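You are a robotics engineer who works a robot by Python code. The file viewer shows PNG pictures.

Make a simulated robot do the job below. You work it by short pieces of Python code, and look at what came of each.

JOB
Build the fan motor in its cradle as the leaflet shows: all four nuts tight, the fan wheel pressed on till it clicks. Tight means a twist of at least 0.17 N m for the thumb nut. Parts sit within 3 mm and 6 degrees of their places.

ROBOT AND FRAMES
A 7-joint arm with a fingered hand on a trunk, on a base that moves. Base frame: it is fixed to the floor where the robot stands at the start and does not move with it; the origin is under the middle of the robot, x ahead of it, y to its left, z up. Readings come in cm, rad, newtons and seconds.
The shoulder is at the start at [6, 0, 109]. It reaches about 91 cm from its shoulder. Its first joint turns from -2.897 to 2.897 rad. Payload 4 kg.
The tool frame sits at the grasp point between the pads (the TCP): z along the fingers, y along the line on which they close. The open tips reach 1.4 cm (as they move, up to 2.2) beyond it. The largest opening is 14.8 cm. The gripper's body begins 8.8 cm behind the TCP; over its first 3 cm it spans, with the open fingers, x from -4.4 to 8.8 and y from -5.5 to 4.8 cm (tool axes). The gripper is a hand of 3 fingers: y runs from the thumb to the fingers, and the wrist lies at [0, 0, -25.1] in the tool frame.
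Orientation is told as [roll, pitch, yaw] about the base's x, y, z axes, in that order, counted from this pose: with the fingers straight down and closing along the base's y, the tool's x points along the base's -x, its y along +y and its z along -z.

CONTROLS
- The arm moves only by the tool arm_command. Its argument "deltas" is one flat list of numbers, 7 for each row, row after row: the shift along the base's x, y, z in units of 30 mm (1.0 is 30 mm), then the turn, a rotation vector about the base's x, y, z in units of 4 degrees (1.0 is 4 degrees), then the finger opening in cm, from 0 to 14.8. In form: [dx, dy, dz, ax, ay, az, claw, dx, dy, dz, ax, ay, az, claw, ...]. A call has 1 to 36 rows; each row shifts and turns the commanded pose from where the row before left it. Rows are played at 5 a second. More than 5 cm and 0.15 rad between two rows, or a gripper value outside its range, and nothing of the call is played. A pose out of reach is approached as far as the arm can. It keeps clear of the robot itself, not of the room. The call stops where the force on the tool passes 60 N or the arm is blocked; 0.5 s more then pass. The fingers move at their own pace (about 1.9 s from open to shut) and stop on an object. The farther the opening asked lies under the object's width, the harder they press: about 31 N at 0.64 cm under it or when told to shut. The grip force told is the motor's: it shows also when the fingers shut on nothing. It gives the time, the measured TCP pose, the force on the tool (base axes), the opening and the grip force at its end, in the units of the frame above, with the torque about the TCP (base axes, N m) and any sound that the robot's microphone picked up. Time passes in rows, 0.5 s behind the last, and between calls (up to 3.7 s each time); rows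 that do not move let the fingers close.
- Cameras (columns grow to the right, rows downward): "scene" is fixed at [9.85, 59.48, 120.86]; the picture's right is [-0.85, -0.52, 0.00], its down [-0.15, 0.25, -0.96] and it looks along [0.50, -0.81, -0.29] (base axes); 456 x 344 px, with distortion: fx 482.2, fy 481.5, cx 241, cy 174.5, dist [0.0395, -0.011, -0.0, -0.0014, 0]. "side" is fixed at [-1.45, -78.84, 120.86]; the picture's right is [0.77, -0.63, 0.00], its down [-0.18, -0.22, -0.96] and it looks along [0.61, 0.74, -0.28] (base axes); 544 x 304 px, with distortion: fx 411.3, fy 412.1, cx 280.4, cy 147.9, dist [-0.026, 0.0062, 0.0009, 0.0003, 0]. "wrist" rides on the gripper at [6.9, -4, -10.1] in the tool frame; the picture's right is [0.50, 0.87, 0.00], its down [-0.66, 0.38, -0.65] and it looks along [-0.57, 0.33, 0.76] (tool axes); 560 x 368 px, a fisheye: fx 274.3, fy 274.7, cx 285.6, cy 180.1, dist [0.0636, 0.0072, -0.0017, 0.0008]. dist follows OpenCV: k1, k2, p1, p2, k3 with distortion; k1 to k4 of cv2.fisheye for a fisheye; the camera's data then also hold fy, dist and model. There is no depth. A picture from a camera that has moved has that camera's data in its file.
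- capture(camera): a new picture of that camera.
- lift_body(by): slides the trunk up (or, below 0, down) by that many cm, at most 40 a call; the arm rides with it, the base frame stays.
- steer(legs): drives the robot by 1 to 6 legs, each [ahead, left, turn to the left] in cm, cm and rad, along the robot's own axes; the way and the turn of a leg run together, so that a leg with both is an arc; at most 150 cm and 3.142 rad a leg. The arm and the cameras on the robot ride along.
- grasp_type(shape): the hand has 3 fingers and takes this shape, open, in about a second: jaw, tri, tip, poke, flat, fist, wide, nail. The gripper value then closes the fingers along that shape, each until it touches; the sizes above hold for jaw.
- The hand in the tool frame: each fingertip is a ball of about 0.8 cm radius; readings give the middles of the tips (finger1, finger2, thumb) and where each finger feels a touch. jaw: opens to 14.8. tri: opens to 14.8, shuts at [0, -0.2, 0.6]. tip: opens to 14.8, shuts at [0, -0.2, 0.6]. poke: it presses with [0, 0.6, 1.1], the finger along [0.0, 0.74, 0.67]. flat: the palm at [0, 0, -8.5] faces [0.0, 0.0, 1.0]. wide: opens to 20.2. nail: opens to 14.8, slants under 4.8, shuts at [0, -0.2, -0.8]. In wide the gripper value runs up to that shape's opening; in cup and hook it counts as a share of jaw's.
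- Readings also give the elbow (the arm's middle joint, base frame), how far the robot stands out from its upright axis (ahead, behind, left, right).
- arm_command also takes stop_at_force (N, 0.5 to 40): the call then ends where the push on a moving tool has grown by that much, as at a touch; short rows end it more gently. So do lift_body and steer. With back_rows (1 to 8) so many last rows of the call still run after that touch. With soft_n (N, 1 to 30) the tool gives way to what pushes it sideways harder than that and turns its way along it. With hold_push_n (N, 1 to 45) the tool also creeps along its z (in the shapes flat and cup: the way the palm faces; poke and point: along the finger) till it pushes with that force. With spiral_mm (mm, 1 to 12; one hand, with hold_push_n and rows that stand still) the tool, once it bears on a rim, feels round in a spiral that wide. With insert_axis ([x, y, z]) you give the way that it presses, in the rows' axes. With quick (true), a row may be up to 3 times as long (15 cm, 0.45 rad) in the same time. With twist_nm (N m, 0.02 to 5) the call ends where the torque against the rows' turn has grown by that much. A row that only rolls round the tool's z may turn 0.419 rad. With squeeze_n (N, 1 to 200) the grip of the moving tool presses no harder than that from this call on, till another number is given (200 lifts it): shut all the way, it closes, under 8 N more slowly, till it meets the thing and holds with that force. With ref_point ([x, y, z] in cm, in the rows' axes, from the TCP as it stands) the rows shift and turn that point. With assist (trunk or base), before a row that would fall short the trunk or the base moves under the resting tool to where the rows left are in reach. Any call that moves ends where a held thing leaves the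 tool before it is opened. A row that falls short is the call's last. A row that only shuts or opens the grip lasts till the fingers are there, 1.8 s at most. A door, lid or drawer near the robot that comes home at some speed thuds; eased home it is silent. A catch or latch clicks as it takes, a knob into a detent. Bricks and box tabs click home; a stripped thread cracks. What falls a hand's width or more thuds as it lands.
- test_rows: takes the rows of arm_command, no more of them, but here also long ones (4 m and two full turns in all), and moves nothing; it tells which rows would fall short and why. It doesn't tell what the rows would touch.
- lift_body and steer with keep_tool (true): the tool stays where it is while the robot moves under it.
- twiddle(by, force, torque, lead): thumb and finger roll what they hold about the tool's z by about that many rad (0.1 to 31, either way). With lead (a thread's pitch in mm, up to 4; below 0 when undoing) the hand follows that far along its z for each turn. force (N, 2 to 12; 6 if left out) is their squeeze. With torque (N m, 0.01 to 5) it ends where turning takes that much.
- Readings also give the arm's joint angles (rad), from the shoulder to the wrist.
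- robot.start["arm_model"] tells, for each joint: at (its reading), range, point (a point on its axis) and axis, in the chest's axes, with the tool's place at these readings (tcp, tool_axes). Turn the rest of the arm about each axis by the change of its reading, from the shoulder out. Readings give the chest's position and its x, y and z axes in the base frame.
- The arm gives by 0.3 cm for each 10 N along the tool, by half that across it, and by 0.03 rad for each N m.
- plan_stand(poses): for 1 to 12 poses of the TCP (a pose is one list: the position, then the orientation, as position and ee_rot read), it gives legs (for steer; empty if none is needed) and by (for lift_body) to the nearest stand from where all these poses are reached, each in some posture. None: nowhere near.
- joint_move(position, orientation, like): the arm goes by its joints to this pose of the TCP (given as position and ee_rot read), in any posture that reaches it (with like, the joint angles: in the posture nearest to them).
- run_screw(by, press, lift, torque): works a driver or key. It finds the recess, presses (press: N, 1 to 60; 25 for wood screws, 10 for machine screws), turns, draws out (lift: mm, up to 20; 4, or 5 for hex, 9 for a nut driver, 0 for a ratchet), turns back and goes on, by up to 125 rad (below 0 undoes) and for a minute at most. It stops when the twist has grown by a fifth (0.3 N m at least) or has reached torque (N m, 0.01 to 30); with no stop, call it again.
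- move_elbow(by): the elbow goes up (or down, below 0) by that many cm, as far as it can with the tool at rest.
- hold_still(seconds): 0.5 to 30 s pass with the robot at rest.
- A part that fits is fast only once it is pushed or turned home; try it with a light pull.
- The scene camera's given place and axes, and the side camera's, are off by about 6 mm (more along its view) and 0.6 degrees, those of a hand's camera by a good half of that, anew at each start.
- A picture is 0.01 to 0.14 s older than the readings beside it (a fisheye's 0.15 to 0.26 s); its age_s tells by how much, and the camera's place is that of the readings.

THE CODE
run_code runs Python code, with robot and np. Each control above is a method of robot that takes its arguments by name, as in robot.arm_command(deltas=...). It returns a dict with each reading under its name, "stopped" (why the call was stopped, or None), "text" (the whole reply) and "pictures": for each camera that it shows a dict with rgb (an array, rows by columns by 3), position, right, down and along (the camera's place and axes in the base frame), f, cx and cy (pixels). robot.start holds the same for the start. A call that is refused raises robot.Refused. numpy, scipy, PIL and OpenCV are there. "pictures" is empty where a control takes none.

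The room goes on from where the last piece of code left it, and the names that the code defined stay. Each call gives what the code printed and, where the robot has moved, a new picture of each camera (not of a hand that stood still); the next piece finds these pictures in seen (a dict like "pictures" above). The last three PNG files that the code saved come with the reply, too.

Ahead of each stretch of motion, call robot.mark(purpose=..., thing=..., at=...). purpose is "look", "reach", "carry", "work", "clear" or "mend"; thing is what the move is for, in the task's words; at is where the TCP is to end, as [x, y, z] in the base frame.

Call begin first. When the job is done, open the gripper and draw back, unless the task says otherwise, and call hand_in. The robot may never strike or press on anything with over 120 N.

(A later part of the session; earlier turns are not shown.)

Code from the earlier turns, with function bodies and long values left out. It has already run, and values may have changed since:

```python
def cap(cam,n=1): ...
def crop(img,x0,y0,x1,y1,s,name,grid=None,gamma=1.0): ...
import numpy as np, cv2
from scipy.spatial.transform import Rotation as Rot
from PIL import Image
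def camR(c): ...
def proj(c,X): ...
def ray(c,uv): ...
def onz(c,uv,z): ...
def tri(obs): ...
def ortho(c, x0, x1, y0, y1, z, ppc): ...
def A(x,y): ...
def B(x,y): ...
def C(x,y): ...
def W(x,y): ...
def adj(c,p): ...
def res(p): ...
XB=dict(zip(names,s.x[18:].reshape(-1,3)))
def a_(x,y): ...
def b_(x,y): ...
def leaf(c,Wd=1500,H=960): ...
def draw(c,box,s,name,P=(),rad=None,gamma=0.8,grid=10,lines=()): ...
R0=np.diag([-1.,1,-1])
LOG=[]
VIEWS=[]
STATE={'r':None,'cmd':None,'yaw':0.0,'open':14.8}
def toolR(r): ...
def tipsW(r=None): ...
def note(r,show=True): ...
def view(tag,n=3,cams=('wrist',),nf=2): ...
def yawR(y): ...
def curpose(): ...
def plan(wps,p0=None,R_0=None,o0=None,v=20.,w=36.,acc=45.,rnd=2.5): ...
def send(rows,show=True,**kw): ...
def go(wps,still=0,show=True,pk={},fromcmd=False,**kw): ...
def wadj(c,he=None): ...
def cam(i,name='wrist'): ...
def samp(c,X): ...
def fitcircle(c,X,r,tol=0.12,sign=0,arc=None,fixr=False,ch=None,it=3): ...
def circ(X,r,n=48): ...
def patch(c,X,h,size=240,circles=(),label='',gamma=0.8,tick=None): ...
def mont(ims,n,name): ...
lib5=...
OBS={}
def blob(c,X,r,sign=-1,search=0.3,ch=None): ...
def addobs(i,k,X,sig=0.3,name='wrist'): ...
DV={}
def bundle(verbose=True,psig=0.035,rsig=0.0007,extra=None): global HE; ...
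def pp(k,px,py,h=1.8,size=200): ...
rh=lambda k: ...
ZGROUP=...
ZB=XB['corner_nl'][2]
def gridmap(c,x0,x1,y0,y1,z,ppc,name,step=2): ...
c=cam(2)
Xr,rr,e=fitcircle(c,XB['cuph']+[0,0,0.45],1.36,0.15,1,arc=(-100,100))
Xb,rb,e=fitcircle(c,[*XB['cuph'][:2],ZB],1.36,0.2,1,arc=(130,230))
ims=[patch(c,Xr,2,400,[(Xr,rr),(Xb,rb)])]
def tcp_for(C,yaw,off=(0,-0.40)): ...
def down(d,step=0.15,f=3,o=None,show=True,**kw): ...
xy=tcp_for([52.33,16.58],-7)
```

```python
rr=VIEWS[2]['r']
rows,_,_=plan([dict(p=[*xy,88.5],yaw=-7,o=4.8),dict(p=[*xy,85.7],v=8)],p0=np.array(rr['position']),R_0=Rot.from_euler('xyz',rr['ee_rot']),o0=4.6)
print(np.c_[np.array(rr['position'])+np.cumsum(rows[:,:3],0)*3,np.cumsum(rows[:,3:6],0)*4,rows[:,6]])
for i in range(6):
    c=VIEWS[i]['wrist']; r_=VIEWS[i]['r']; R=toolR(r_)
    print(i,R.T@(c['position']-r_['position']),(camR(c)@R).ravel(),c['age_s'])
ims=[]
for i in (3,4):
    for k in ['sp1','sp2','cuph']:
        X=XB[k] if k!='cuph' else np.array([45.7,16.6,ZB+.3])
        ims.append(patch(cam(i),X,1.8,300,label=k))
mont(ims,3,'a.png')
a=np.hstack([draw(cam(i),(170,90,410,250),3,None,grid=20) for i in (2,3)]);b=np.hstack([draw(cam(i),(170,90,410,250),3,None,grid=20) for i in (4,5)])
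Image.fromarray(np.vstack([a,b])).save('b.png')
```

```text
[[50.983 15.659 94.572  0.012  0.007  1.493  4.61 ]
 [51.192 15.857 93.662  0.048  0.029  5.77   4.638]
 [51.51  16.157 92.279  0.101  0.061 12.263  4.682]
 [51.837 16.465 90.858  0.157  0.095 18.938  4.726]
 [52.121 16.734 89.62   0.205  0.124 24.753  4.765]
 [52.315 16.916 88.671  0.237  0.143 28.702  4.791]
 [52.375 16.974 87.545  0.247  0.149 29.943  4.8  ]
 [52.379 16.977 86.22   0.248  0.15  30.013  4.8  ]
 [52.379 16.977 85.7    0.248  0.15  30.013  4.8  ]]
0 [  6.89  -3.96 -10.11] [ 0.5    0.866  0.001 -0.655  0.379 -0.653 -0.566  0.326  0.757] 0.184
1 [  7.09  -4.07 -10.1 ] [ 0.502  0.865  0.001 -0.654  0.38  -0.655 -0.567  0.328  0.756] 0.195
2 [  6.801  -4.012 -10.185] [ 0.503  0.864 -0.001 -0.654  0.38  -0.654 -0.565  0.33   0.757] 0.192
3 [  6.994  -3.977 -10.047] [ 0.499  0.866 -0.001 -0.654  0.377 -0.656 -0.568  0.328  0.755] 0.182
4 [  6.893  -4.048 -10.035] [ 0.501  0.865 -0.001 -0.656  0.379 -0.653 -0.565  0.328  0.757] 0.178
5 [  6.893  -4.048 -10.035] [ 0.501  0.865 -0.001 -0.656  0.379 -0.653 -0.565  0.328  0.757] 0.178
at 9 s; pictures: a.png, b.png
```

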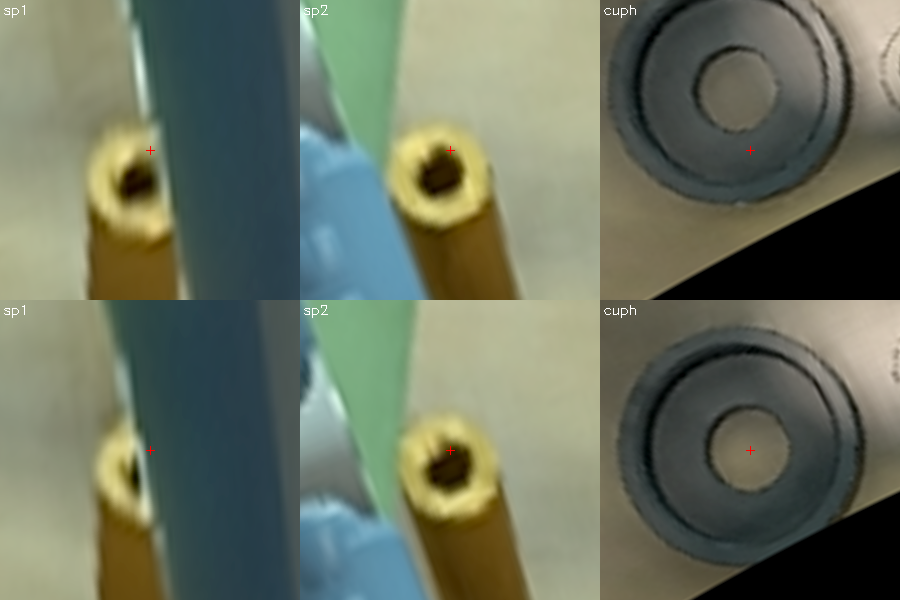

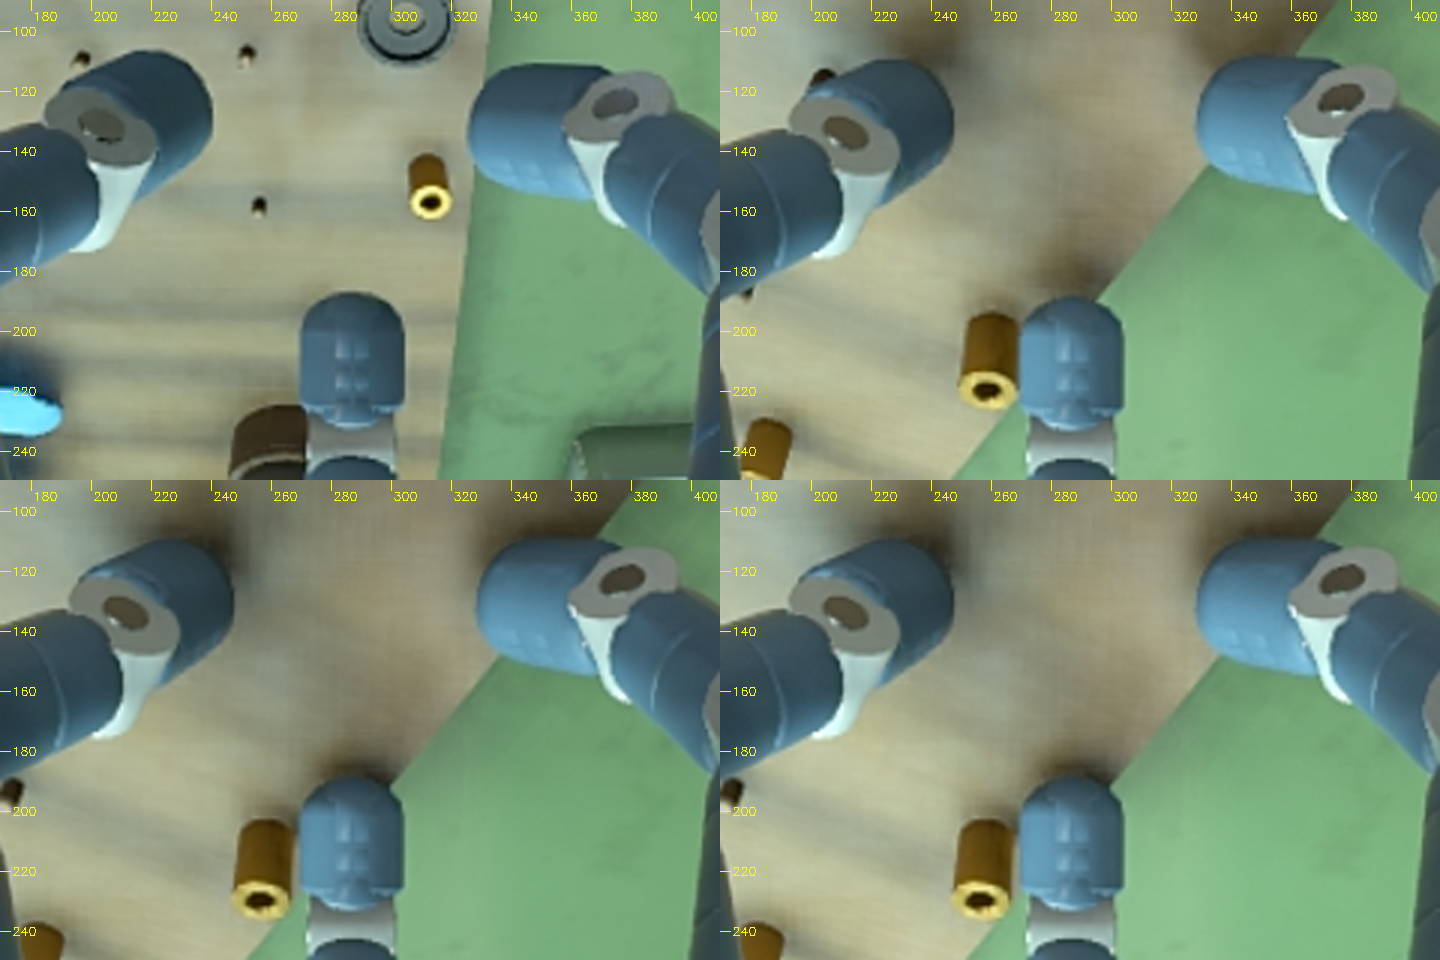

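```python
r=note(robot.hold_still(seconds=0.5))
v=view('settled touch',3)
print({i:np.round(d,3) for i,d in DV.items()})
c=v['wrist'];R=toolR(r);print(R.T@(c['position']-r['position']),(camR(c)@R).ravel())
print(VIEWS[4]['wrist']['position'],c['position'])
draw(cam(-1),(170,0,410,250),4,'a.png',tipsW(),0.8,grid=20);
```

```text
t: 9.5 | position: [52.26, 16.96, 85.31] | ee_rot: [0.002, -0.001, -0.123] | force: [0.2, 0.0, 0.3] | mean force: [0.18, -0.21, 0.36] | ft_torque: [0.0, 0.05, 0.01] | opening: 4.73 | gripper_force: 0.1 | shape: tip | fingertips: [[2.7, 1.64, 0.52], [-2.69, 1.56, 0.61], [-0.07, -3.1, 0.59]] | touch: [[2.8, 1.22, 1.53], -, -]
view 6 settled touch
{0: array([ 0.016,  0.003,  0.018,  0.   , -0.   ,  0.   ]), 1: array([-0.007, -0.004, -0.008, -0.   ,  0.   , -0.   ]), 2: array([-0.009,  0.002, -0.007, -0.   ,  0.   ,  0.   ])}
[  6.893  -4.048 -10.035] [ 0.501  0.865 -0.001 -0.656  0.379 -0.653 -0.565  0.328  0.757]
[44.91 13.77 95.33] [44.91 13.77 95.33]
at 10 s; pictures: scene, wrist, side, a.png
```

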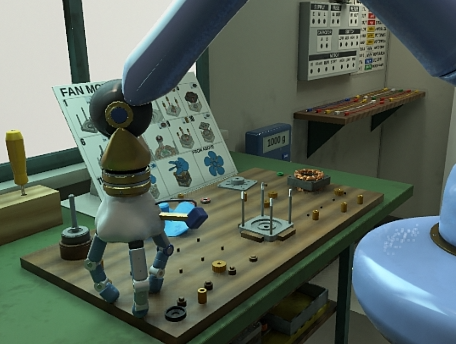

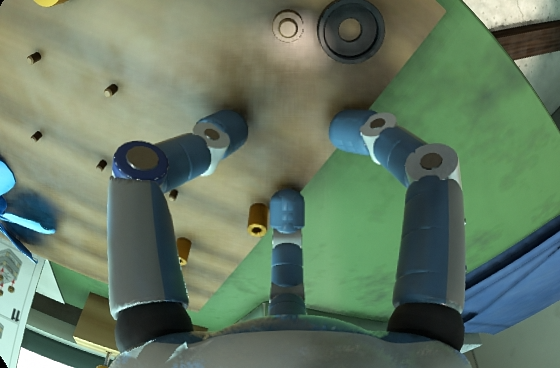

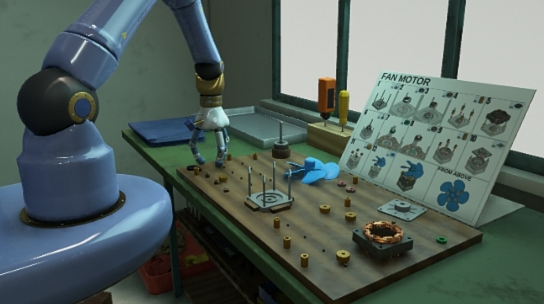

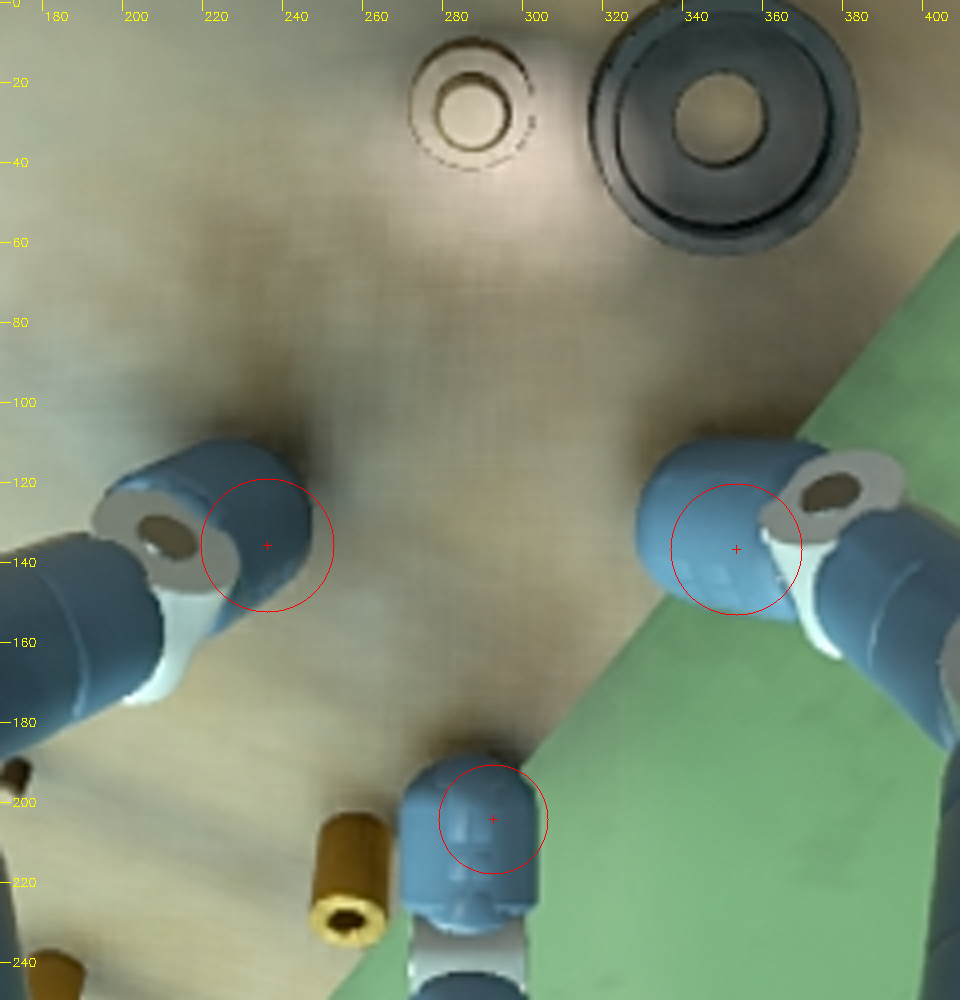

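```python
lib5=lib5.replace("/([psig]*3+[rsig]*3))","/(np.array([psig]*3+[rsig]*3)*np.array([VS.get(i,1) for i in vs])[:,None]))").replace("psig=0.035,rsig=0.0007","psig=0.05,rsig=0.001").replace("DV={}","DV={}; VS={}")
open('lib5.py','w').write(lib5)
_o,_z=OBS,ZGROUP; exec(lib5); OBS,ZGROUP=_o,_z
VS[2]=2.5
# nominal camera in the tool frame
CT=np.mean([camR(VIEWS[i]['wrist'])@toolR(VIEWS[i]['r']) for i in (0,1,2,3,6)],0); print(CT)
print(np.mean([toolR(VIEWS[i]['r']).T@(VIEWS[i]['wrist']['position']-VIEWS[i]['r']['position']) for i in (0,1,2,3,6)],0))
rt=np.array([0.5,np.sqrt(3)/2,0]); al=np.array([-0.5665*1,0.3271,0.7563]); al/=np.linalg.norm(al); al-=rt*(rt@al); dn=np.cross(al,rt)
CP=np.array([8*np.cos(np.pi/6),-4,-10.1])
def toolcam(he=None):
    c=dict(VIEWS[0]['wrist']); c.update(position=CP,right=rt,down=dn,along=al); return wadj(c,he)
def edges(img,y,x0,x1):
    I=img[y-1:y+2,x0:x1].mean(0); G=np.linalg.norm(np.diff(I,axis=0),axis=1); j=G.argmax(); w=G[max(j-1,0):j+2]; return x0+0.5+(w*np.arange(max(j-1,0),j+2)).sum()/w.sum()
for i,ys in [(0,(250,255,260,280,290,305)),(1,(250,255,260,280,290,305)),(2,(205,212,220,250,270)),(6,(205,212,220,250,270))]:
    im=VIEWS[i]['wrist']['rgb']; print(i,[(y,round((edges(im,y,267,277)+edges(im,y,297,308))/2,2),round(edges(im,y,297,308)-edges(im,y,267,277),1)) for y in ys])
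```

```text
[[ 0.501  0.865 -0.   ]
 [-0.655  0.379 -0.654]
 [-0.566  0.328  0.756]]
[  6.934  -4.013 -10.095]
0 [(250, np.float64(286.1), np.float64(26.9)), (255, np.float64(286.18), np.float64(28.7)), (260, np.float64(286.24), np.float64(28.7)), (280, np.float64(286.95), np.float64(26.4)), (290, np.float64(287.08), np.float64(26.7)), (305, np.float64(286.96), np.float64(31.7))]
1 [(250, np.float64(286.09), np.float64(26.9)), (255, np.float64(286.18), np.float64(28.6)), (260, np.float64(286.23), np.float64(28.7)), (280, np.float64(286.51), np.float64(26.2)), (290, np.float64(286.36), np.float64(27.7)), (305, np.float64(286.23), np.float64(33.1))]
2 [(205, np.float64(286.97), np.float64(35.0)), (212, np.float64(286.97), np.float64(35.0)), (220, np.float64(286.93), np.float64(35.1)), (250, np.float64(286.25), np.float64(31.3)), (270, np.float64(285.42), np.float64(34.2))]
6 [(205, np.float64(286.86), np.float64(34.9)), (212, np.float64(286.09), np.float64(36.4)), (220, np.float64(286.06), np.float64(36.4)), (250, np.float64(286.74), np.float64(30.1)), (270, np.float64(287.05), np.float64(31.1))]
at 10 s; pictures: none, as the robot has not moved
```

```python
e2=np.array([-np.sqrt(3)/2,0.5,0])
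def extra(X,he):
    c=toolcam(he); r=[(proj(c,e2*a+[0,0,z])[0]-u)/0.5 for a,z,u in [(8.2,.3,286.2),(3.3,.3,286.9),(4.5,-2.2,286.8)]]
    r.append((X['corner_nl'][2]+0.10-83.8)/0.07)
    return r
X=blob(cam(6),XB['sp2']+[-.2,0,0],.3,-1,0.25); addobs(6,'sp2',X,0.3)
SD=bundle(extra=extra); print({i:np.round(d,3) for i,d in DV.items()})
ZB=83.8
for k in ['sp2','nut1','hole','stud_nl','studb_nl','cuph','br1','green']: print(k,XB[k],SD[k])
c=cam(6)
X0=onz(c,(350,29),ZB+.6)
Xr,rr,e=fitcircle(c,X0,1.38,0.15,0,arc=(-110,130)); print(Xr,rr,e)
Xi,ri,e=fitcircle(c,Xr,1.15,0.1,1); print(Xi,ri,e)
Xh,rh_,e=fitcircle(c,Xr-[0,0,.6],.5,0.1,-1); print(Xh,rh_,e)
Xs,rs,e=fitcircle(c,onz(c,(287,25.5),ZB+.6),.62,0.1,0); print('stand',Xs,rs,e)
mont([patch(c,Xr,2,500,[(Xr,rr),(Xi,ri),(Xh,rh_)]),draw(c,(170,90,410,250),3,None,tipsW(),0.8,grid=20)],2,'a.png')
```

```text
0 scene rms 0.22 []
0 side rms 0.19 []
0 wrist rms 0.21 []
1 wrist rms 0.10 []
2 wrist rms 0.07 []
6 wrist rms 0.03 []
HE [-0.099  0.244 -0.735  0.007 -0.001  0.004] sd [0.044 0.169 0.212 0.002 0.002 0.003]
{'scene': array([-0.269,  0.058, -0.883,  0.006, -0.003, -0.009]), 'side': array([-0.022,  0.096, -0.197, -0.001,  0.   ,  0.002])}
{0: array([ 0.007,  0.003,  0.021,  0.   , -0.   ,  0.   ]), 1: array([ 0.001, -0.004, -0.014, -0.   ,  0.   , -0.   ]), 2: array([-0.193,  0.005, -0.072, -0.001,  0.001,  0.001]), 6: array([ 0.012, -0.003,  0.014,  0.   , -0.   , -0.   ])}
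sp2 [57.625 17.148 85.553] [0.211 0.09  0.091]
nut1 [47.465  3.851 85.093] [0.19  0.096 0.094]
hole [ 48.514 -13.45   84.608] [0.202 0.135 0.108]
stud_nl [ 45.824 -10.01   91.775] [0.206 0.174 0.104]
studb_nl [ 45.724 -10.019  85.012] [0.201 0.141 0.099]
cuph [52.108 16.878 84.009] [0.212 0.096 0.183]
br1 [ 67.031 -20.182  84.503] [0.248 0.165 0.105]
green [ 62.109 -46.087  84.32 ] [0.281 0.245 0.117]
[45.58  16.698 84.4  ] 1.282722631086189 0.028395734262544048
[45.593 16.863 84.4  ] 1.1651243927057395 0.010997773172431002
[45.579 16.932 83.8  ] 0.48309535860410097 0.007117408046691226
stand [46.512 14.44  84.4  ] 0.608991088360007 0.00838649599868091
at 10 s; pictures: a.png
```

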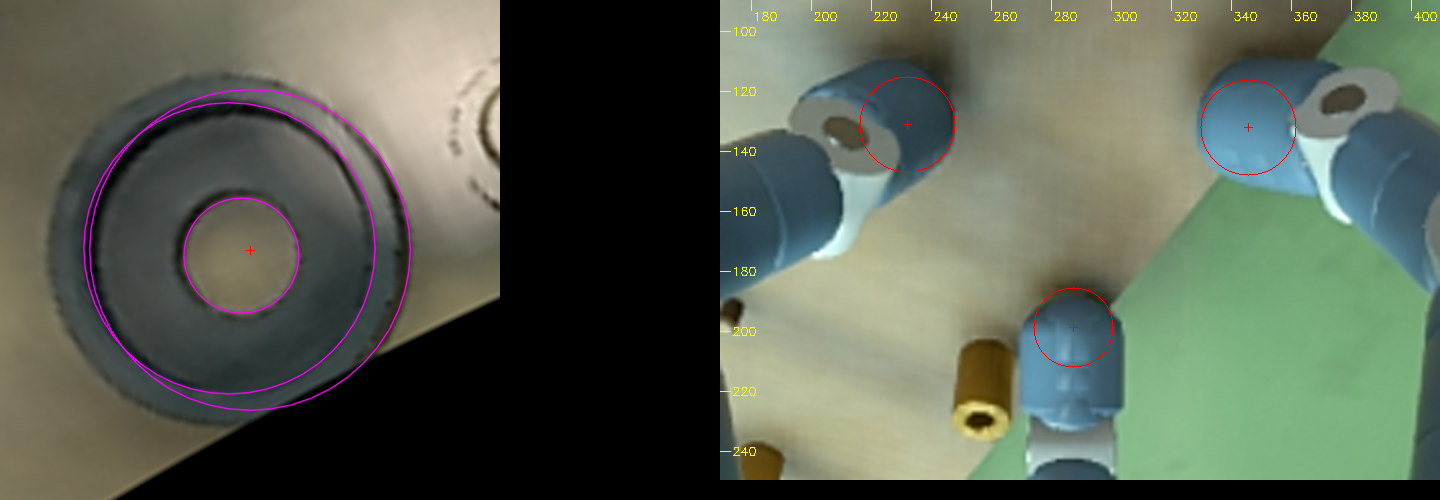

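```python
CUP=np.array([45.58,16.87])
robot.mark(purpose='mend',thing='black cup, which slid away',at=[45.58,16.87,85.0])
p,_=curpose()
r=go([dict(p=[p[0],p[1],87.6],v=10),dict(p=[*CUP,89.5],yaw=-45,v=14)])
r=note(robot.grasp_type(shape='nail')); STATE['open']=14.8
r=go([dict(p=[*CUP,87.6],o=4.2)],still=2)
v=view('nail above cup',3,('wrist','scene'),3)
T=tipsW(); u=proj(cam(-1,'scene'),T.mean(0)); draw(cam(-1,'scene'),(u[0]-60,u[1]-90,u[0]+60,u[1]+45),8,'a.png',T,0.8)
draw(cam(-1),(140,40,430,260),4,'b.png',T,0.8,grid=20,lines=[circ([*CUP,84.4],1.4)]);
```

```text
t: 11.6 | position: [45.62, 16.81, 89.7] | ee_rot: [0.006, 0.006, -0.785] | force: [0.1, 0.8, 0.0] | ft_torque: [0.02, -0.02, 0.01] | opening: 4.72 | gripper_force: 0.2 | shape: tip | fingertips: [[2.7, 1.64, 0.52], [-2.69, 1.56, 0.61], [-0.07, -3.1, 0.59]] | joints allow a turn about the tool's z of: [4.014, -3.665]
rows 9 err [ 0.04 -0.06  0.2 ] rot err deg [0.49 0.   0.02]
t: 12.5 | position: [45.64, 16.8, 89.67] | ee_rot: [0.004, 0.006, -0.781] | force: [0.3, -0.2, 0.5] | ft_torque: [-0.04, 0.0, -0.02] | opening: 13.85 | gripper_force: 0.0 | shape: nail | fingertips: [[7.05, 4.08, 0.6], [-6.91, 4.02, 0.58], [0.02, -8.08, 0.61]]
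t: 16.2 | position: [45.76, 17.05, 87.49] | ee_rot: [0.004, 0.006, -0.781] | force: [-0.3, -0.7, 0.2] | mean force: [-0.35, -0.16, 0.29] | ft_torque: [0.01, -0.01, 0.01] | opening: 4.09 | gripper_force: 0.1 | shape: nail | fingertips: [[2.46, 1.48, -0.91], [-2.51, 1.38, -0.85], [-0.07, -2.81, -0.77]] | joints allow a turn about the tool's z of: [4.014, -3.665]
rows 12 err [ 0.18  0.18 -0.11] rot err deg [0. 0. 0.]
view 7 nail above cup
at 16 s; pictures: scene, wrist, side, a.png, b.png
```

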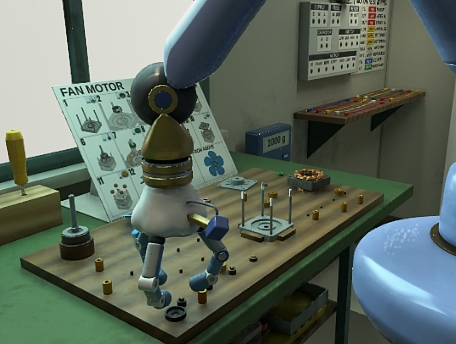

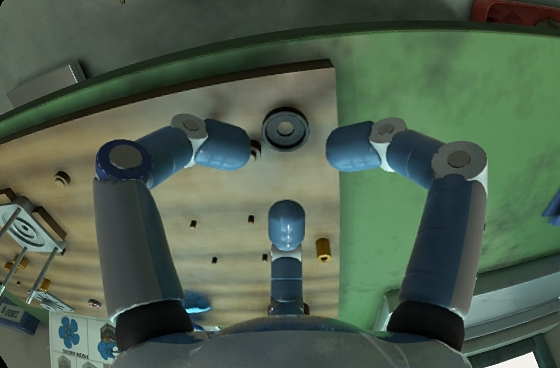

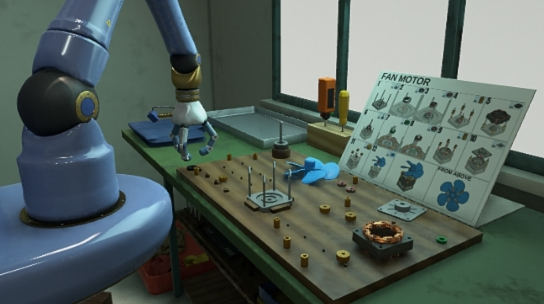

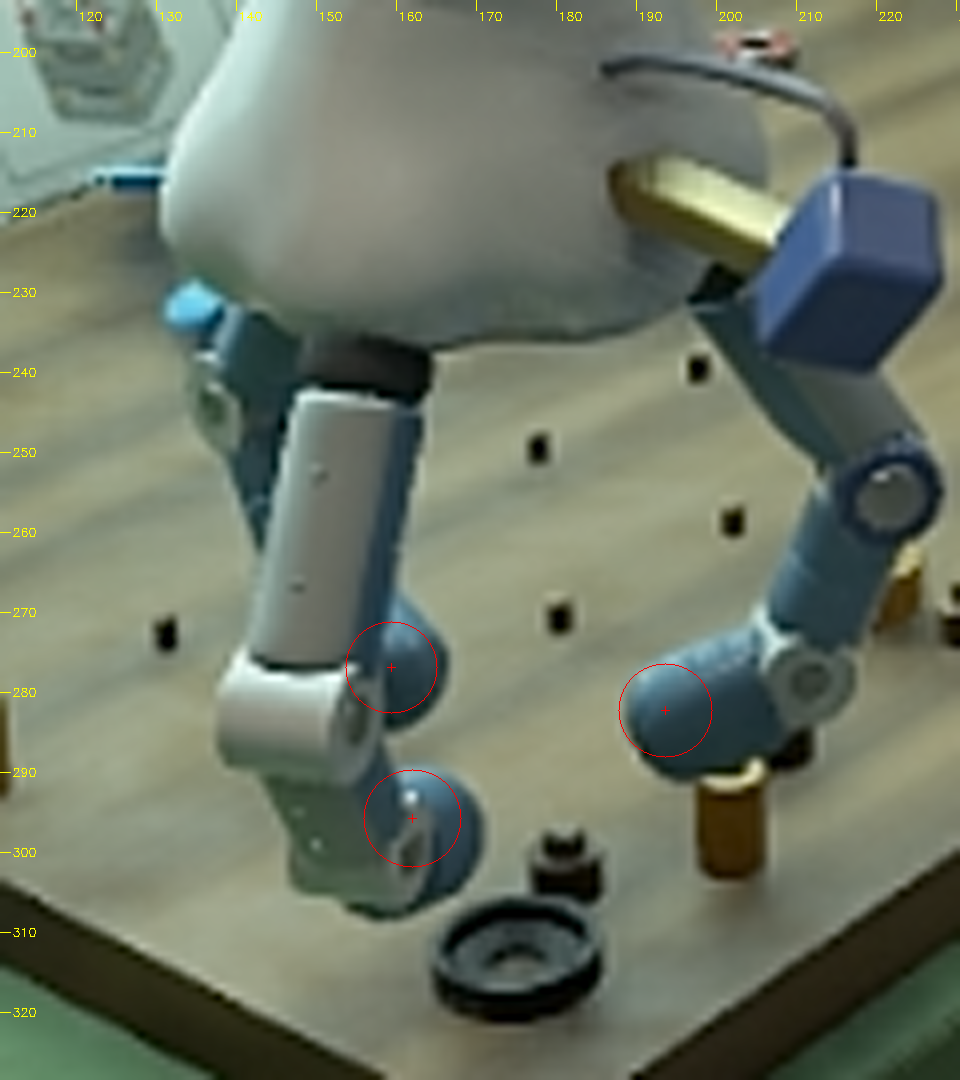

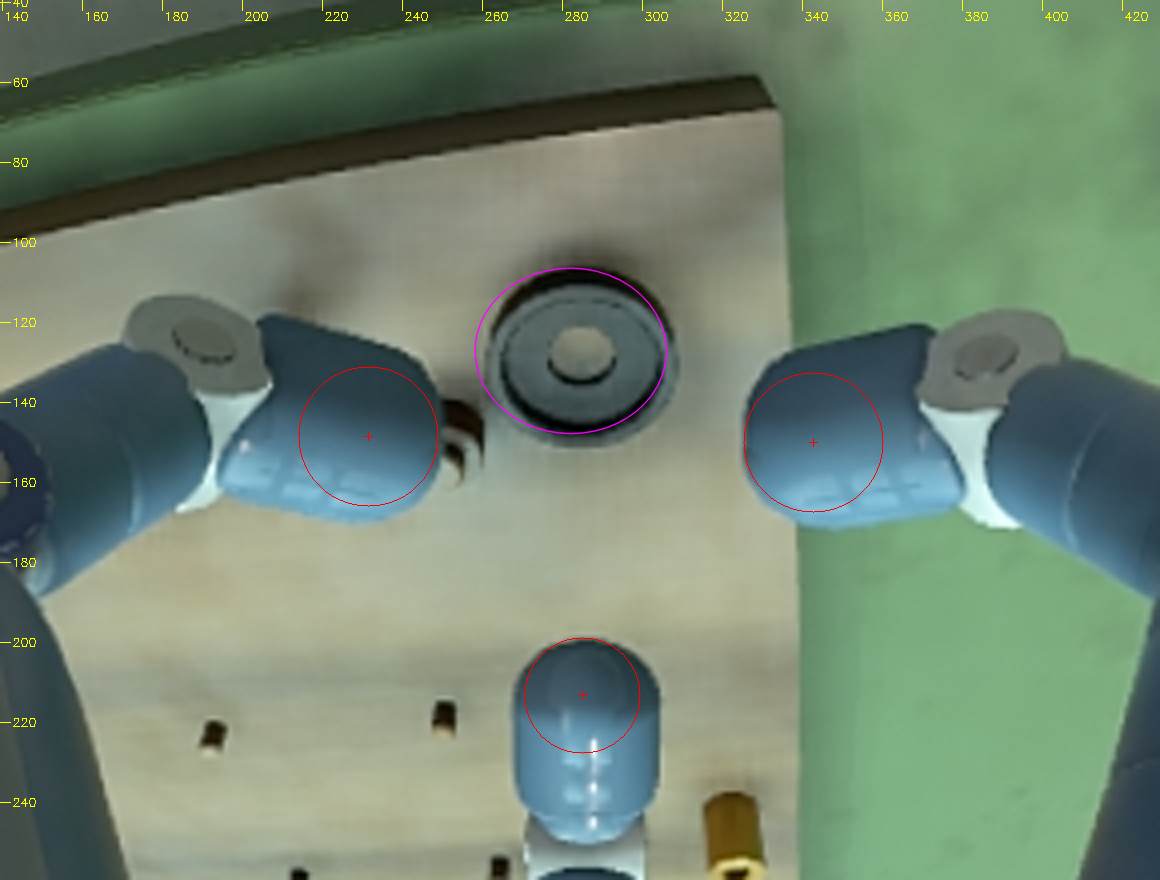

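```python
def pose_est(i=-1):
    """TCP from the reading and from the camera's own pose"""
    v=VIEWS[i]; c=v['wrist']; R=camR(c).T@np.array([rt,dn,al]); R=Rot.from_matrix(np.array([R,toolR(v['r'])])).mean().as_matrix()
    return (np.asarray(c['position'])-R@CP+np.array(v['r']['position']))/2,R
ims=[]
XB['cup2']=np.array([*CUP,84.4])
for i in (6,7):
    c=cam(i); X0=XB['cup2']+([0,0,0] if i==6 else [.15,.1,0])
    Xi,ri,e=fitcircle(c,X0,1.16,0.1,1,arc=(-70,70) if i==7 else None,fixr=(i==7)); print(Xi,ri,e)
    Xr,rr,e=fitcircle(c,Xi,1.4,0.08,0,arc=(-100,100) if i==7 else (-100,160)); print(Xr,rr,e)
    addobs(i,'cup2',Xr,0.5); ims.append(patch(c,Xr,2,300,[(Xr,rr),(Xi,ri)]))
for k in ['sp2','hole','stud_fl','stud_nl','stud_fr','nut2']:
    X=blob(cam(7),XB[k],rh(k),1 if k.startswith('stud') else -1,0.35); ims.append(patch(cam(7),X,1.5,300,[(X,rh(k))],k)); print(k,X-XB[k])
    if k in('sp2','hole'): addobs(7,k,X,0.3)
mont(ims,4,'a.png')
SD=bundle(extra=extra); print({i:np.round(d,3) for i,d in DV.items()}); print(XB['cup2'],SD['cup2'],pose_est()[0])
```

```text
[45.595 16.864 84.4  ] 1.1661064643862014 0.010863143328871616
[45.563 16.877 84.4  ] 1.4338479162929259 0.010643833396380198
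[45.928 16.966 84.4  ] 1.16 0.010488722093246361
[45.878 16.983 84.4  ] 1.4212200213760935 0.014972922941773215
sp2 [0.396 0.043 0.   ]
hole [ 0.165 -0.138  0.   ]
stud_fl [ 0.293 -0.174  0.   ]
<string>:13: RuntimeWarning: invalid value encountered in scalar divide
numpy/_core/fromnumeric.py:3860: RuntimeWarning: Mean of empty slice.
  return _methods._mean(a, axis=axis, dtype=dtype,
numpy/_core/_methods.py:144: RuntimeWarning: invalid value encountered in divide
  ret = ret.dtype.type(ret / rcount)
Traceback (most recent call last):
  File "code19", line 14, in <module>
    X=blob(cam(7),XB[k],rh(k),1 if k.startswith('stud') else -1,0.35); ims.append(patch(cam(7),X,1.5,300,[(X,rh(k))],k)); print(k,X-XB[k])
                                                                                  ~~~~~^^^^^^^^^^^^^^^^^^^^^^^^^^^^^^^^
ValueError: cannot convert float NaN to integer
at 16 s; pictures: none, as the robot has not moved
```

```python
mont(ims,4,'a.png')
SD=bundle(extra=extra); print({i:np.round(d,3) for i,d in DV.items()}); print(XB['cup2'],SD['cup2'],pose_est()[0])
```

```text
0 scene rms 0.22 []
0 side rms 0.20 []
0 wrist rms 0.21 []
1 wrist rms 0.10 []
2 wrist rms 0.07 []
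6 wrist rms 0.09 []
7 wrist rms 0.13 []
HE [-0.09   0.27  -0.483  0.008 -0.     0.005] sd [0.043 0.112 0.137 0.002 0.002 0.003]
{'scene': array([-0.059, -0.081, -0.995,  0.006, -0.003, -0.008]), 'side': array([ 0.223,  0.387, -0.212, -0.002,  0.   ,  0.002])}
{0: array([ 0.016, -0.002,  0.018,  0.   , -0.   ,  0.   ]), 1: array([-0.003,  0.008, -0.004,  0.   ,  0.   , -0.   ]), 2: array([-0.232,  0.042, -0.002,  0.   ,  0.   ,  0.001]), 6: array([ 0.122, -0.001,  0.032,  0.   , -0.   , -0.   ]), 7: array([-0.083, -0.015, -0.039, -0.   ,  0.001,  0.   ])}
[45.865 16.923 84.353] [0.13  0.051 0.139] [45.753 17.077 87.504]
at 16 s; pictures: a.png
```

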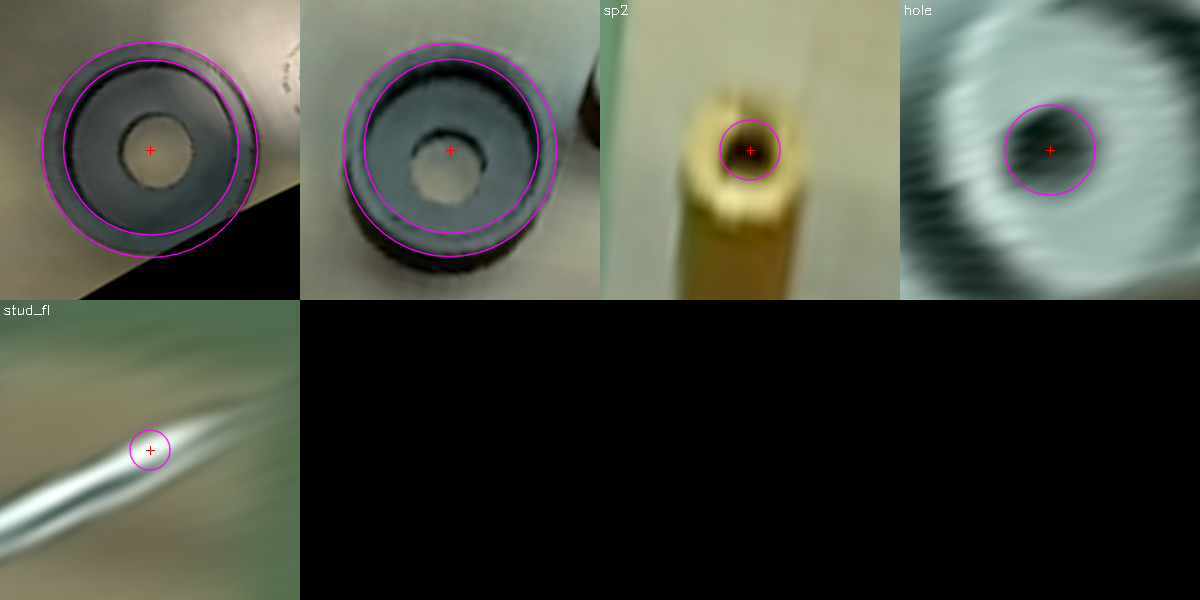

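```python
def camtcp(i=-1):
    c=VIEWS[i]['wrist']; R=camR(c).T@np.array([rt,dn,al]); return np.asarray(c['position'])-R@CP,R
def rel(wps,yaw=None,**kw):
    """waypoints as shifts from the present commanded pose; the tool is set upright at yaw"""
    p,R=curpose(); out=[]
    for q in wps:
        q=dict(q); q['p']=p+np.array(q.pop('d'),float); out.append(q)
    if yaw is not None: out[0]['yaw']=yaw
    return go(out,**kw)
Xr,rr,e=fitcircle(cam(7),XB['cup2'],1.42,0.12,0,arc=(-100,100)); d=Xr-camtcp()[0]; print(d)
r=rel([dict(d=[d[0],d[1],-1.2],v=5),dict(d=[d[0],d[1],-2.7],v=4)],yaw=-45)
r=down(1.5,0.12,2.5)
v=view('nails down',3,('wrist','scene'),3)
T=tipsW(); u=proj(cam(-1,'scene'),T.mean(0)); draw(cam(-1,'scene'),(u[0]-60,u[1]-70,u[0]+60,u[1]+45),8,'a.png',T,0.8)
draw(cam(-1),(140,60,430,260),4,'b.png',T,0.8,grid=20,lines=[circ([*camtcp()[0][:2],84.4],1.42)]);
```

```text
[ 0.013 -0.155 -3.169]
t: 17.4 | position: [45.74, 16.67, 84.63] | ee_rot: [-0.002, -0.004, -0.79] | force: [0.1, 0.1, 0.2] | ft_torque: [0.01, 0.0, 0.01] | opening: 4.17 | gripper_force: 0.0 | shape: nail | fingertips: [[2.46, 1.48, -0.91], [-2.51, 1.38, -0.85], [-0.01, -2.83, -0.87]] | joints allow a turn about the tool's z of: [4.014, -3.84]
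rows 4 err [-0.03 -0.22 -0.16] rot err deg [-0.24 -0.08 -0.26]
t: 20.0 | position: [45.62, 16.75, 83.85] | ee_rot: [0.0, -0.004, -0.79] | force: [0.7, 0.1, 2.4] | ft_torque: [-0.05, -0.02, 0.01] | opening: 4.2 | gripper_force: 0.0 | shape: nail | fingertips: [[2.46, 1.48, -0.91], [-2.46, 1.53, -0.75], [-0.01, -2.83, -0.87]] | touch: [-, [-2.09, 1.18, 0.01], [-0.09, -2.87, -0.02]] | joints allow a turn about the tool's z of: [4.014, -3.84] | stopped in row 10: the force on the tool changed by as much as was asked; the commanded pose now lies on the row's line, as far along as the tool got
view 8 nails down
at 20 s; pictures: scene, wrist, side, a.png, b.png
```

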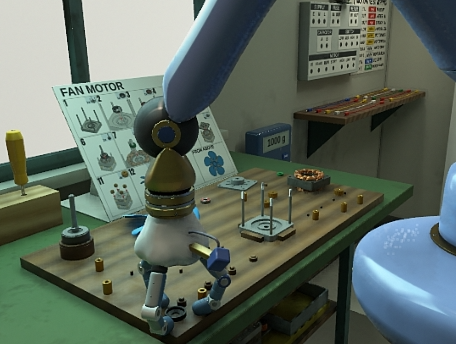

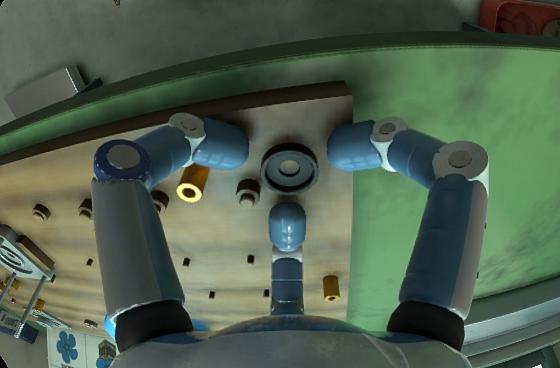

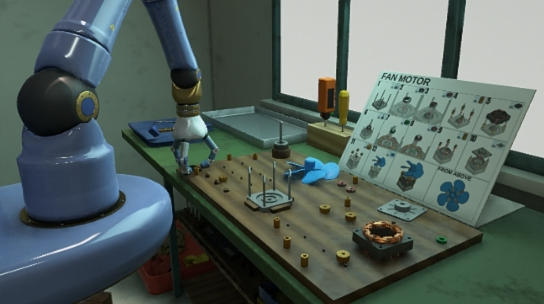

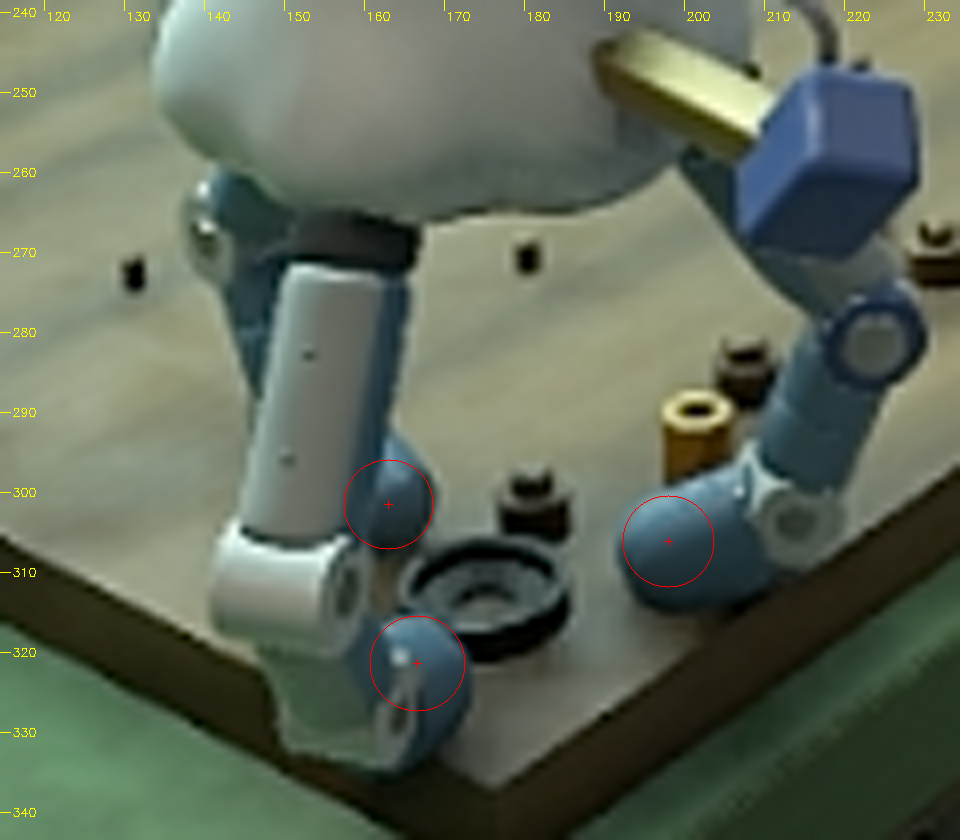

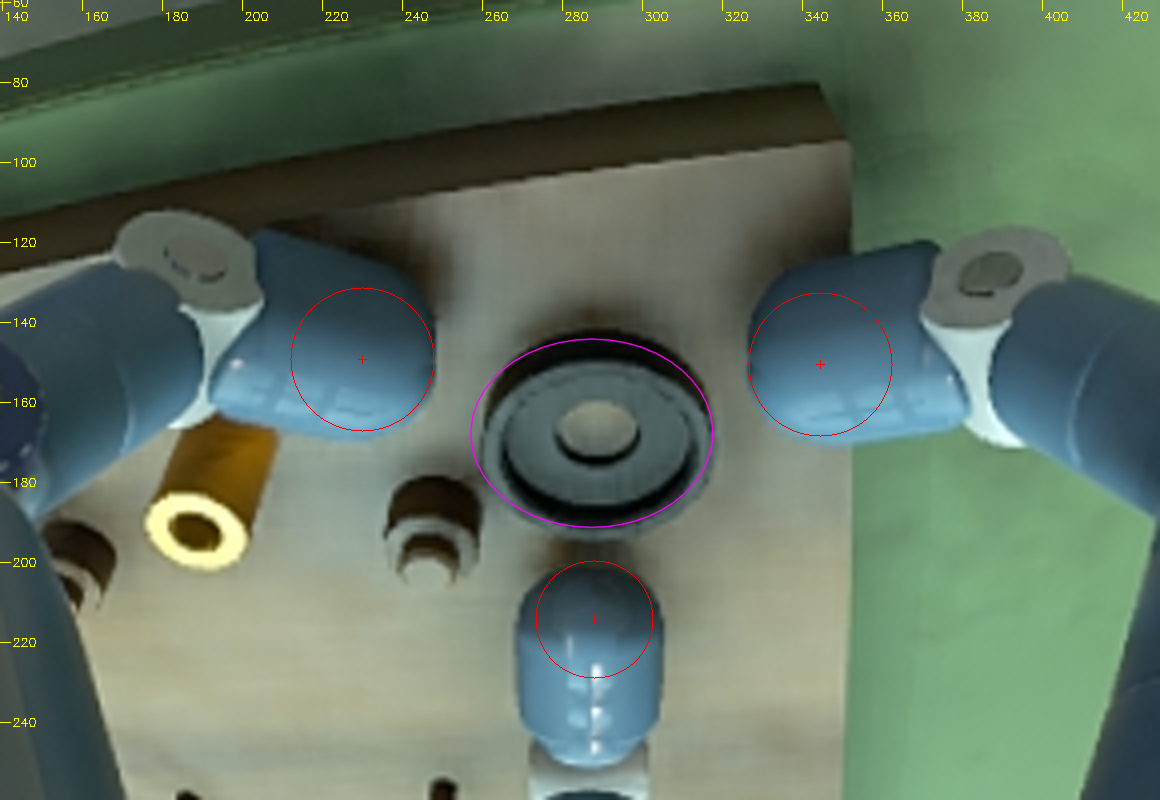

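```python
Xr,rr,e=fitcircle(cam(8),[*(camtcp()[0][:2]+[.25,.05]),camtcp()[0][2]+0.6],1.42,0.12,0,arc=(-110,90)); d=Xr-camtcp()[0]; print(d,rr)
addobs(8,'cup2',Xr,0.5)
X=blob(cam(8),XB['sp2'],.3,-1,0.4); addobs(8,'sp2',X,0.3); print(X-XB['sp2'])
X=blob(cam(8),XB['sp3'],.3,-1,0.4); addobs(8,'sp3',X,0.3); print(X-XB['sp3'])
robot.mark(purpose='reach',thing='black cup',at=[45.8,16.85,83.85])
r=send([[d[0]/3,d[1]/3,0,0,0,0,4.2],[0,0,0,0,0,0,0],[0,0,0,0,0,0,0],[0,0,0,0,0,0,0]],squeeze_n=5,hold_push_n=3)
v=view('cup shut',3)
a=draw(cam(-1),(190,100,390,240),4,None,tipsW(),0.8,grid=20,lines=[circ([*camtcp()[0][:2],84.4],1.42)]);
Image.fromarray(a).save('a.png')
```

```text
[0.308 0.01  0.6  ] 1.3984428736456915
[-0.054 -0.098  0.   ]
[ 0.011 -0.046  0.   ]
t: 21.5 | position: [46.03, 16.79, 83.79] | ee_rot: [0.0, -0.004, -0.79] | force: [-0.3, -0.3, 2.5] | mean force: [-0.06, -0.06, 3.4] | ft_torque: [-0.02, -0.01, -0.03] | opening: 2.66 | gripper_force: 4.8 | shape: nail | fingertips: [[1.84, 1.02, -0.9], [-1.49, 0.94, -0.91], [0.04, -2.34, -0.86]] | touch: [[1.48, 0.72, -0.47], [-1.23, 0.56, -0.6], [0.0, -1.89, -0.52]] | joints allow a turn about the tool's z of: [4.014, -3.84]
view 9 cup shut
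at 22 s; pictures: scene, wrist, side, a.png
```

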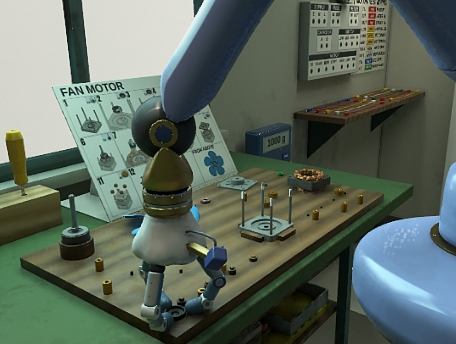

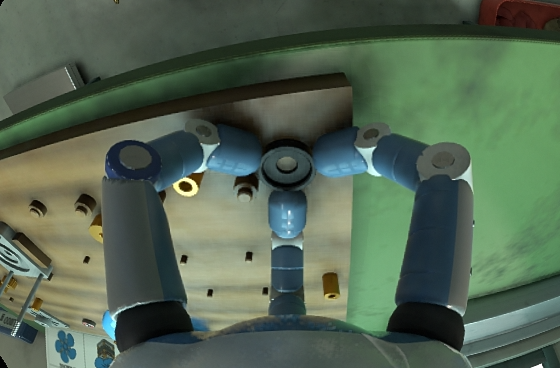

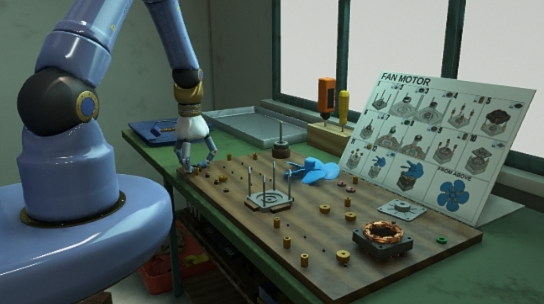

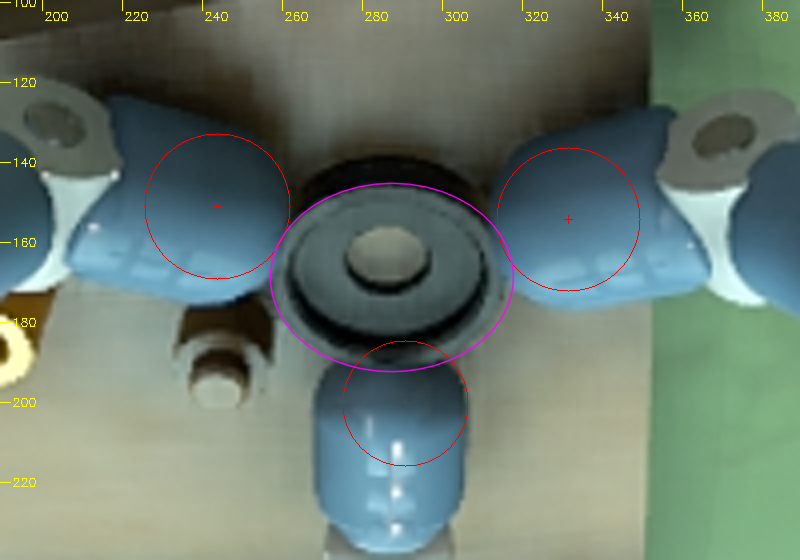

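```python
r=note(robot.hold_still(seconds=0.5))
v=view('cup shut2',2)
a=draw(cam(-1),(190,100,390,240),3.5,None,tipsW(),0.8,grid=20,lines=[circ([*camtcp()[0][:2],84.4],1.42)]);
robot.mark(purpose='carry',thing='black cup',at=[48.6,-13.5,85.0])
r=send([[0,0,.3/3,0,0,0,0],[0,0,.7/3,0,0,0,0],[0,0,.8/3,0,0,0,0],[0,0,.8/3,0,0,0,0],[0,0,0,0,0,0,0]])
v=view('cup lifted',3)
p=camtcp()[0]
b=draw(cam(-1),(190,100,390,240),3.5,None,tipsW(),0.8,grid=20,lines=[circ(p+[0,0,.6],1.42)]);
mont([a,b],2,'a.png')
```

```text
t: 22.0 | position: [45.99, 16.78, 83.78] | ee_rot: [0.0, -0.002, -0.79] | force: [-0.1, 0.6, 2.2] | mean force: [-0.35, -0.39, 2.73] | ft_torque: [0.03, 0.02, 0.0] | opening: 2.52 | gripper_force: 5.4 | shape: nail | fingertips: [[1.64, 0.99, -0.85], [-1.49, 0.94, -0.91], [-0.04, -2.1, -0.81]] | touch: [[1.3, 0.69, -0.76], [-0.99, 0.45, -0.76], [0.0, -1.69, -0.6]]
view 10 cup shut2
t: 23.7 | position: [46.02, 16.85, 86.16] | ee_rot: [-0.003, -0.003, -0.79] | force: [0.5, 0.1, -0.2] | ft_torque: [0.0, -0.01, 0.03] | opening: 1.11 | gripper_force: 0.1 | shape: nail | fingertips: [[1.17, 0.59, -0.75], [-1.03, 0.59, -0.78], [0.01, -1.57, -0.8]] | joints allow a turn about the tool's z of: [4.014, -3.665] | stopped in row 5: the held thing left the tool; the commanded pose is now the measured one
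view 11 cup lifted
at 24 s; pictures: scene, wrist, side, a.png
```

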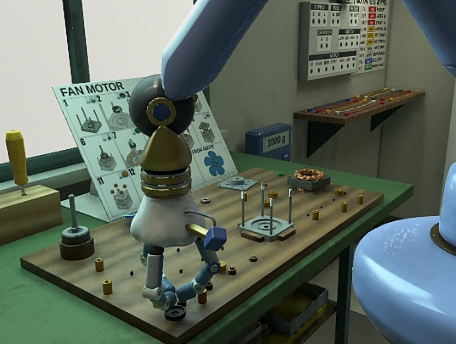

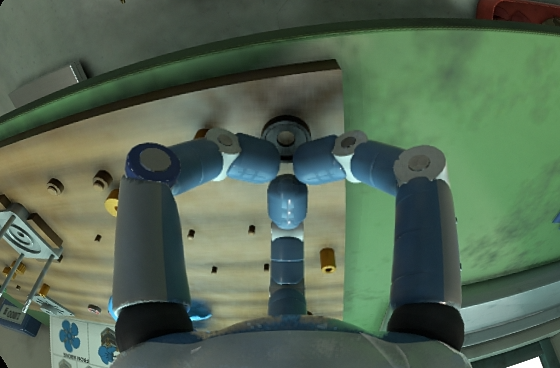

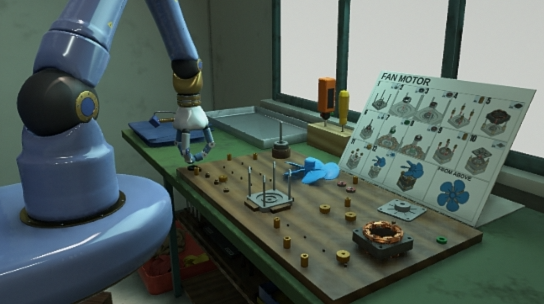

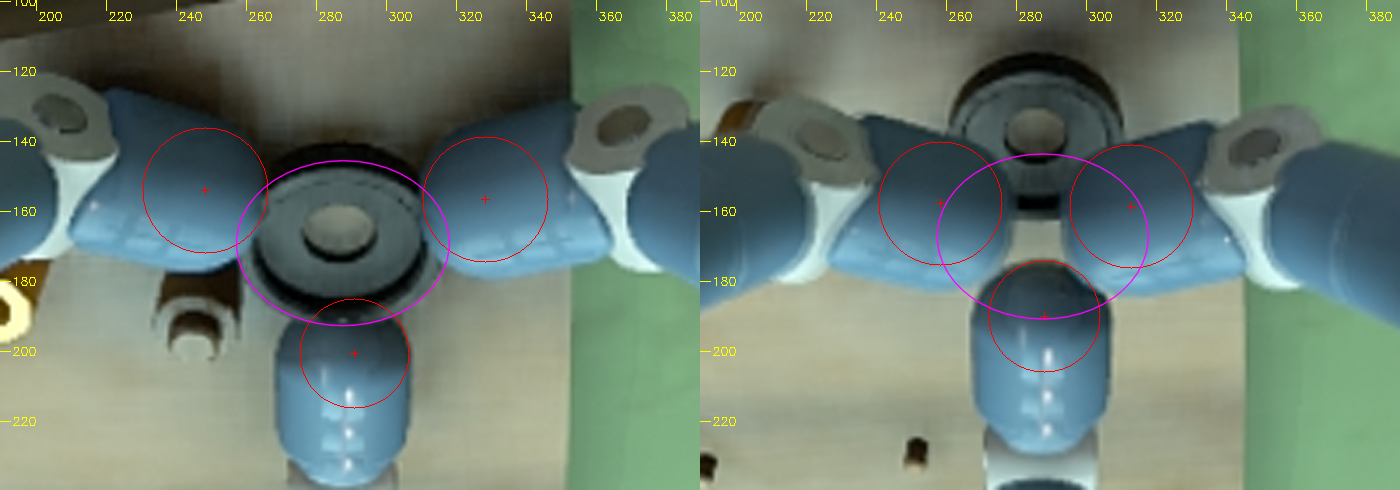

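```python
ims=[]
for i in (8,9,10,11):
    ims.append(draw(cam(i),(240,105,335,210),7,None,gamma=0.55))
mont(ims,2,'a.png')
v=view('cup slipped',1,('wrist','scene','side'),4)
u=proj(cam(-1,'scene'),[45.9,16.9,84.5]); draw(cam(-1,'scene'),(u[0]-45,u[1]-50,u[0]+45,u[1]+25),12,'b.png',gamma=0.6);
u=proj(cam(8,'scene'),[45.9,16.9,84.5]); draw(cam(8,'scene'),(u[0]-15,u[1]-30,u[0]+55,u[1]+15),16,'c.png',gamma=0.6,lines=[circ([45.9,16.9,z],1.4) for z in(83.82,84.42)]);
```

```text
view 12 cup slipped
at 24 s; pictures: a.png, b.png, c.png
```

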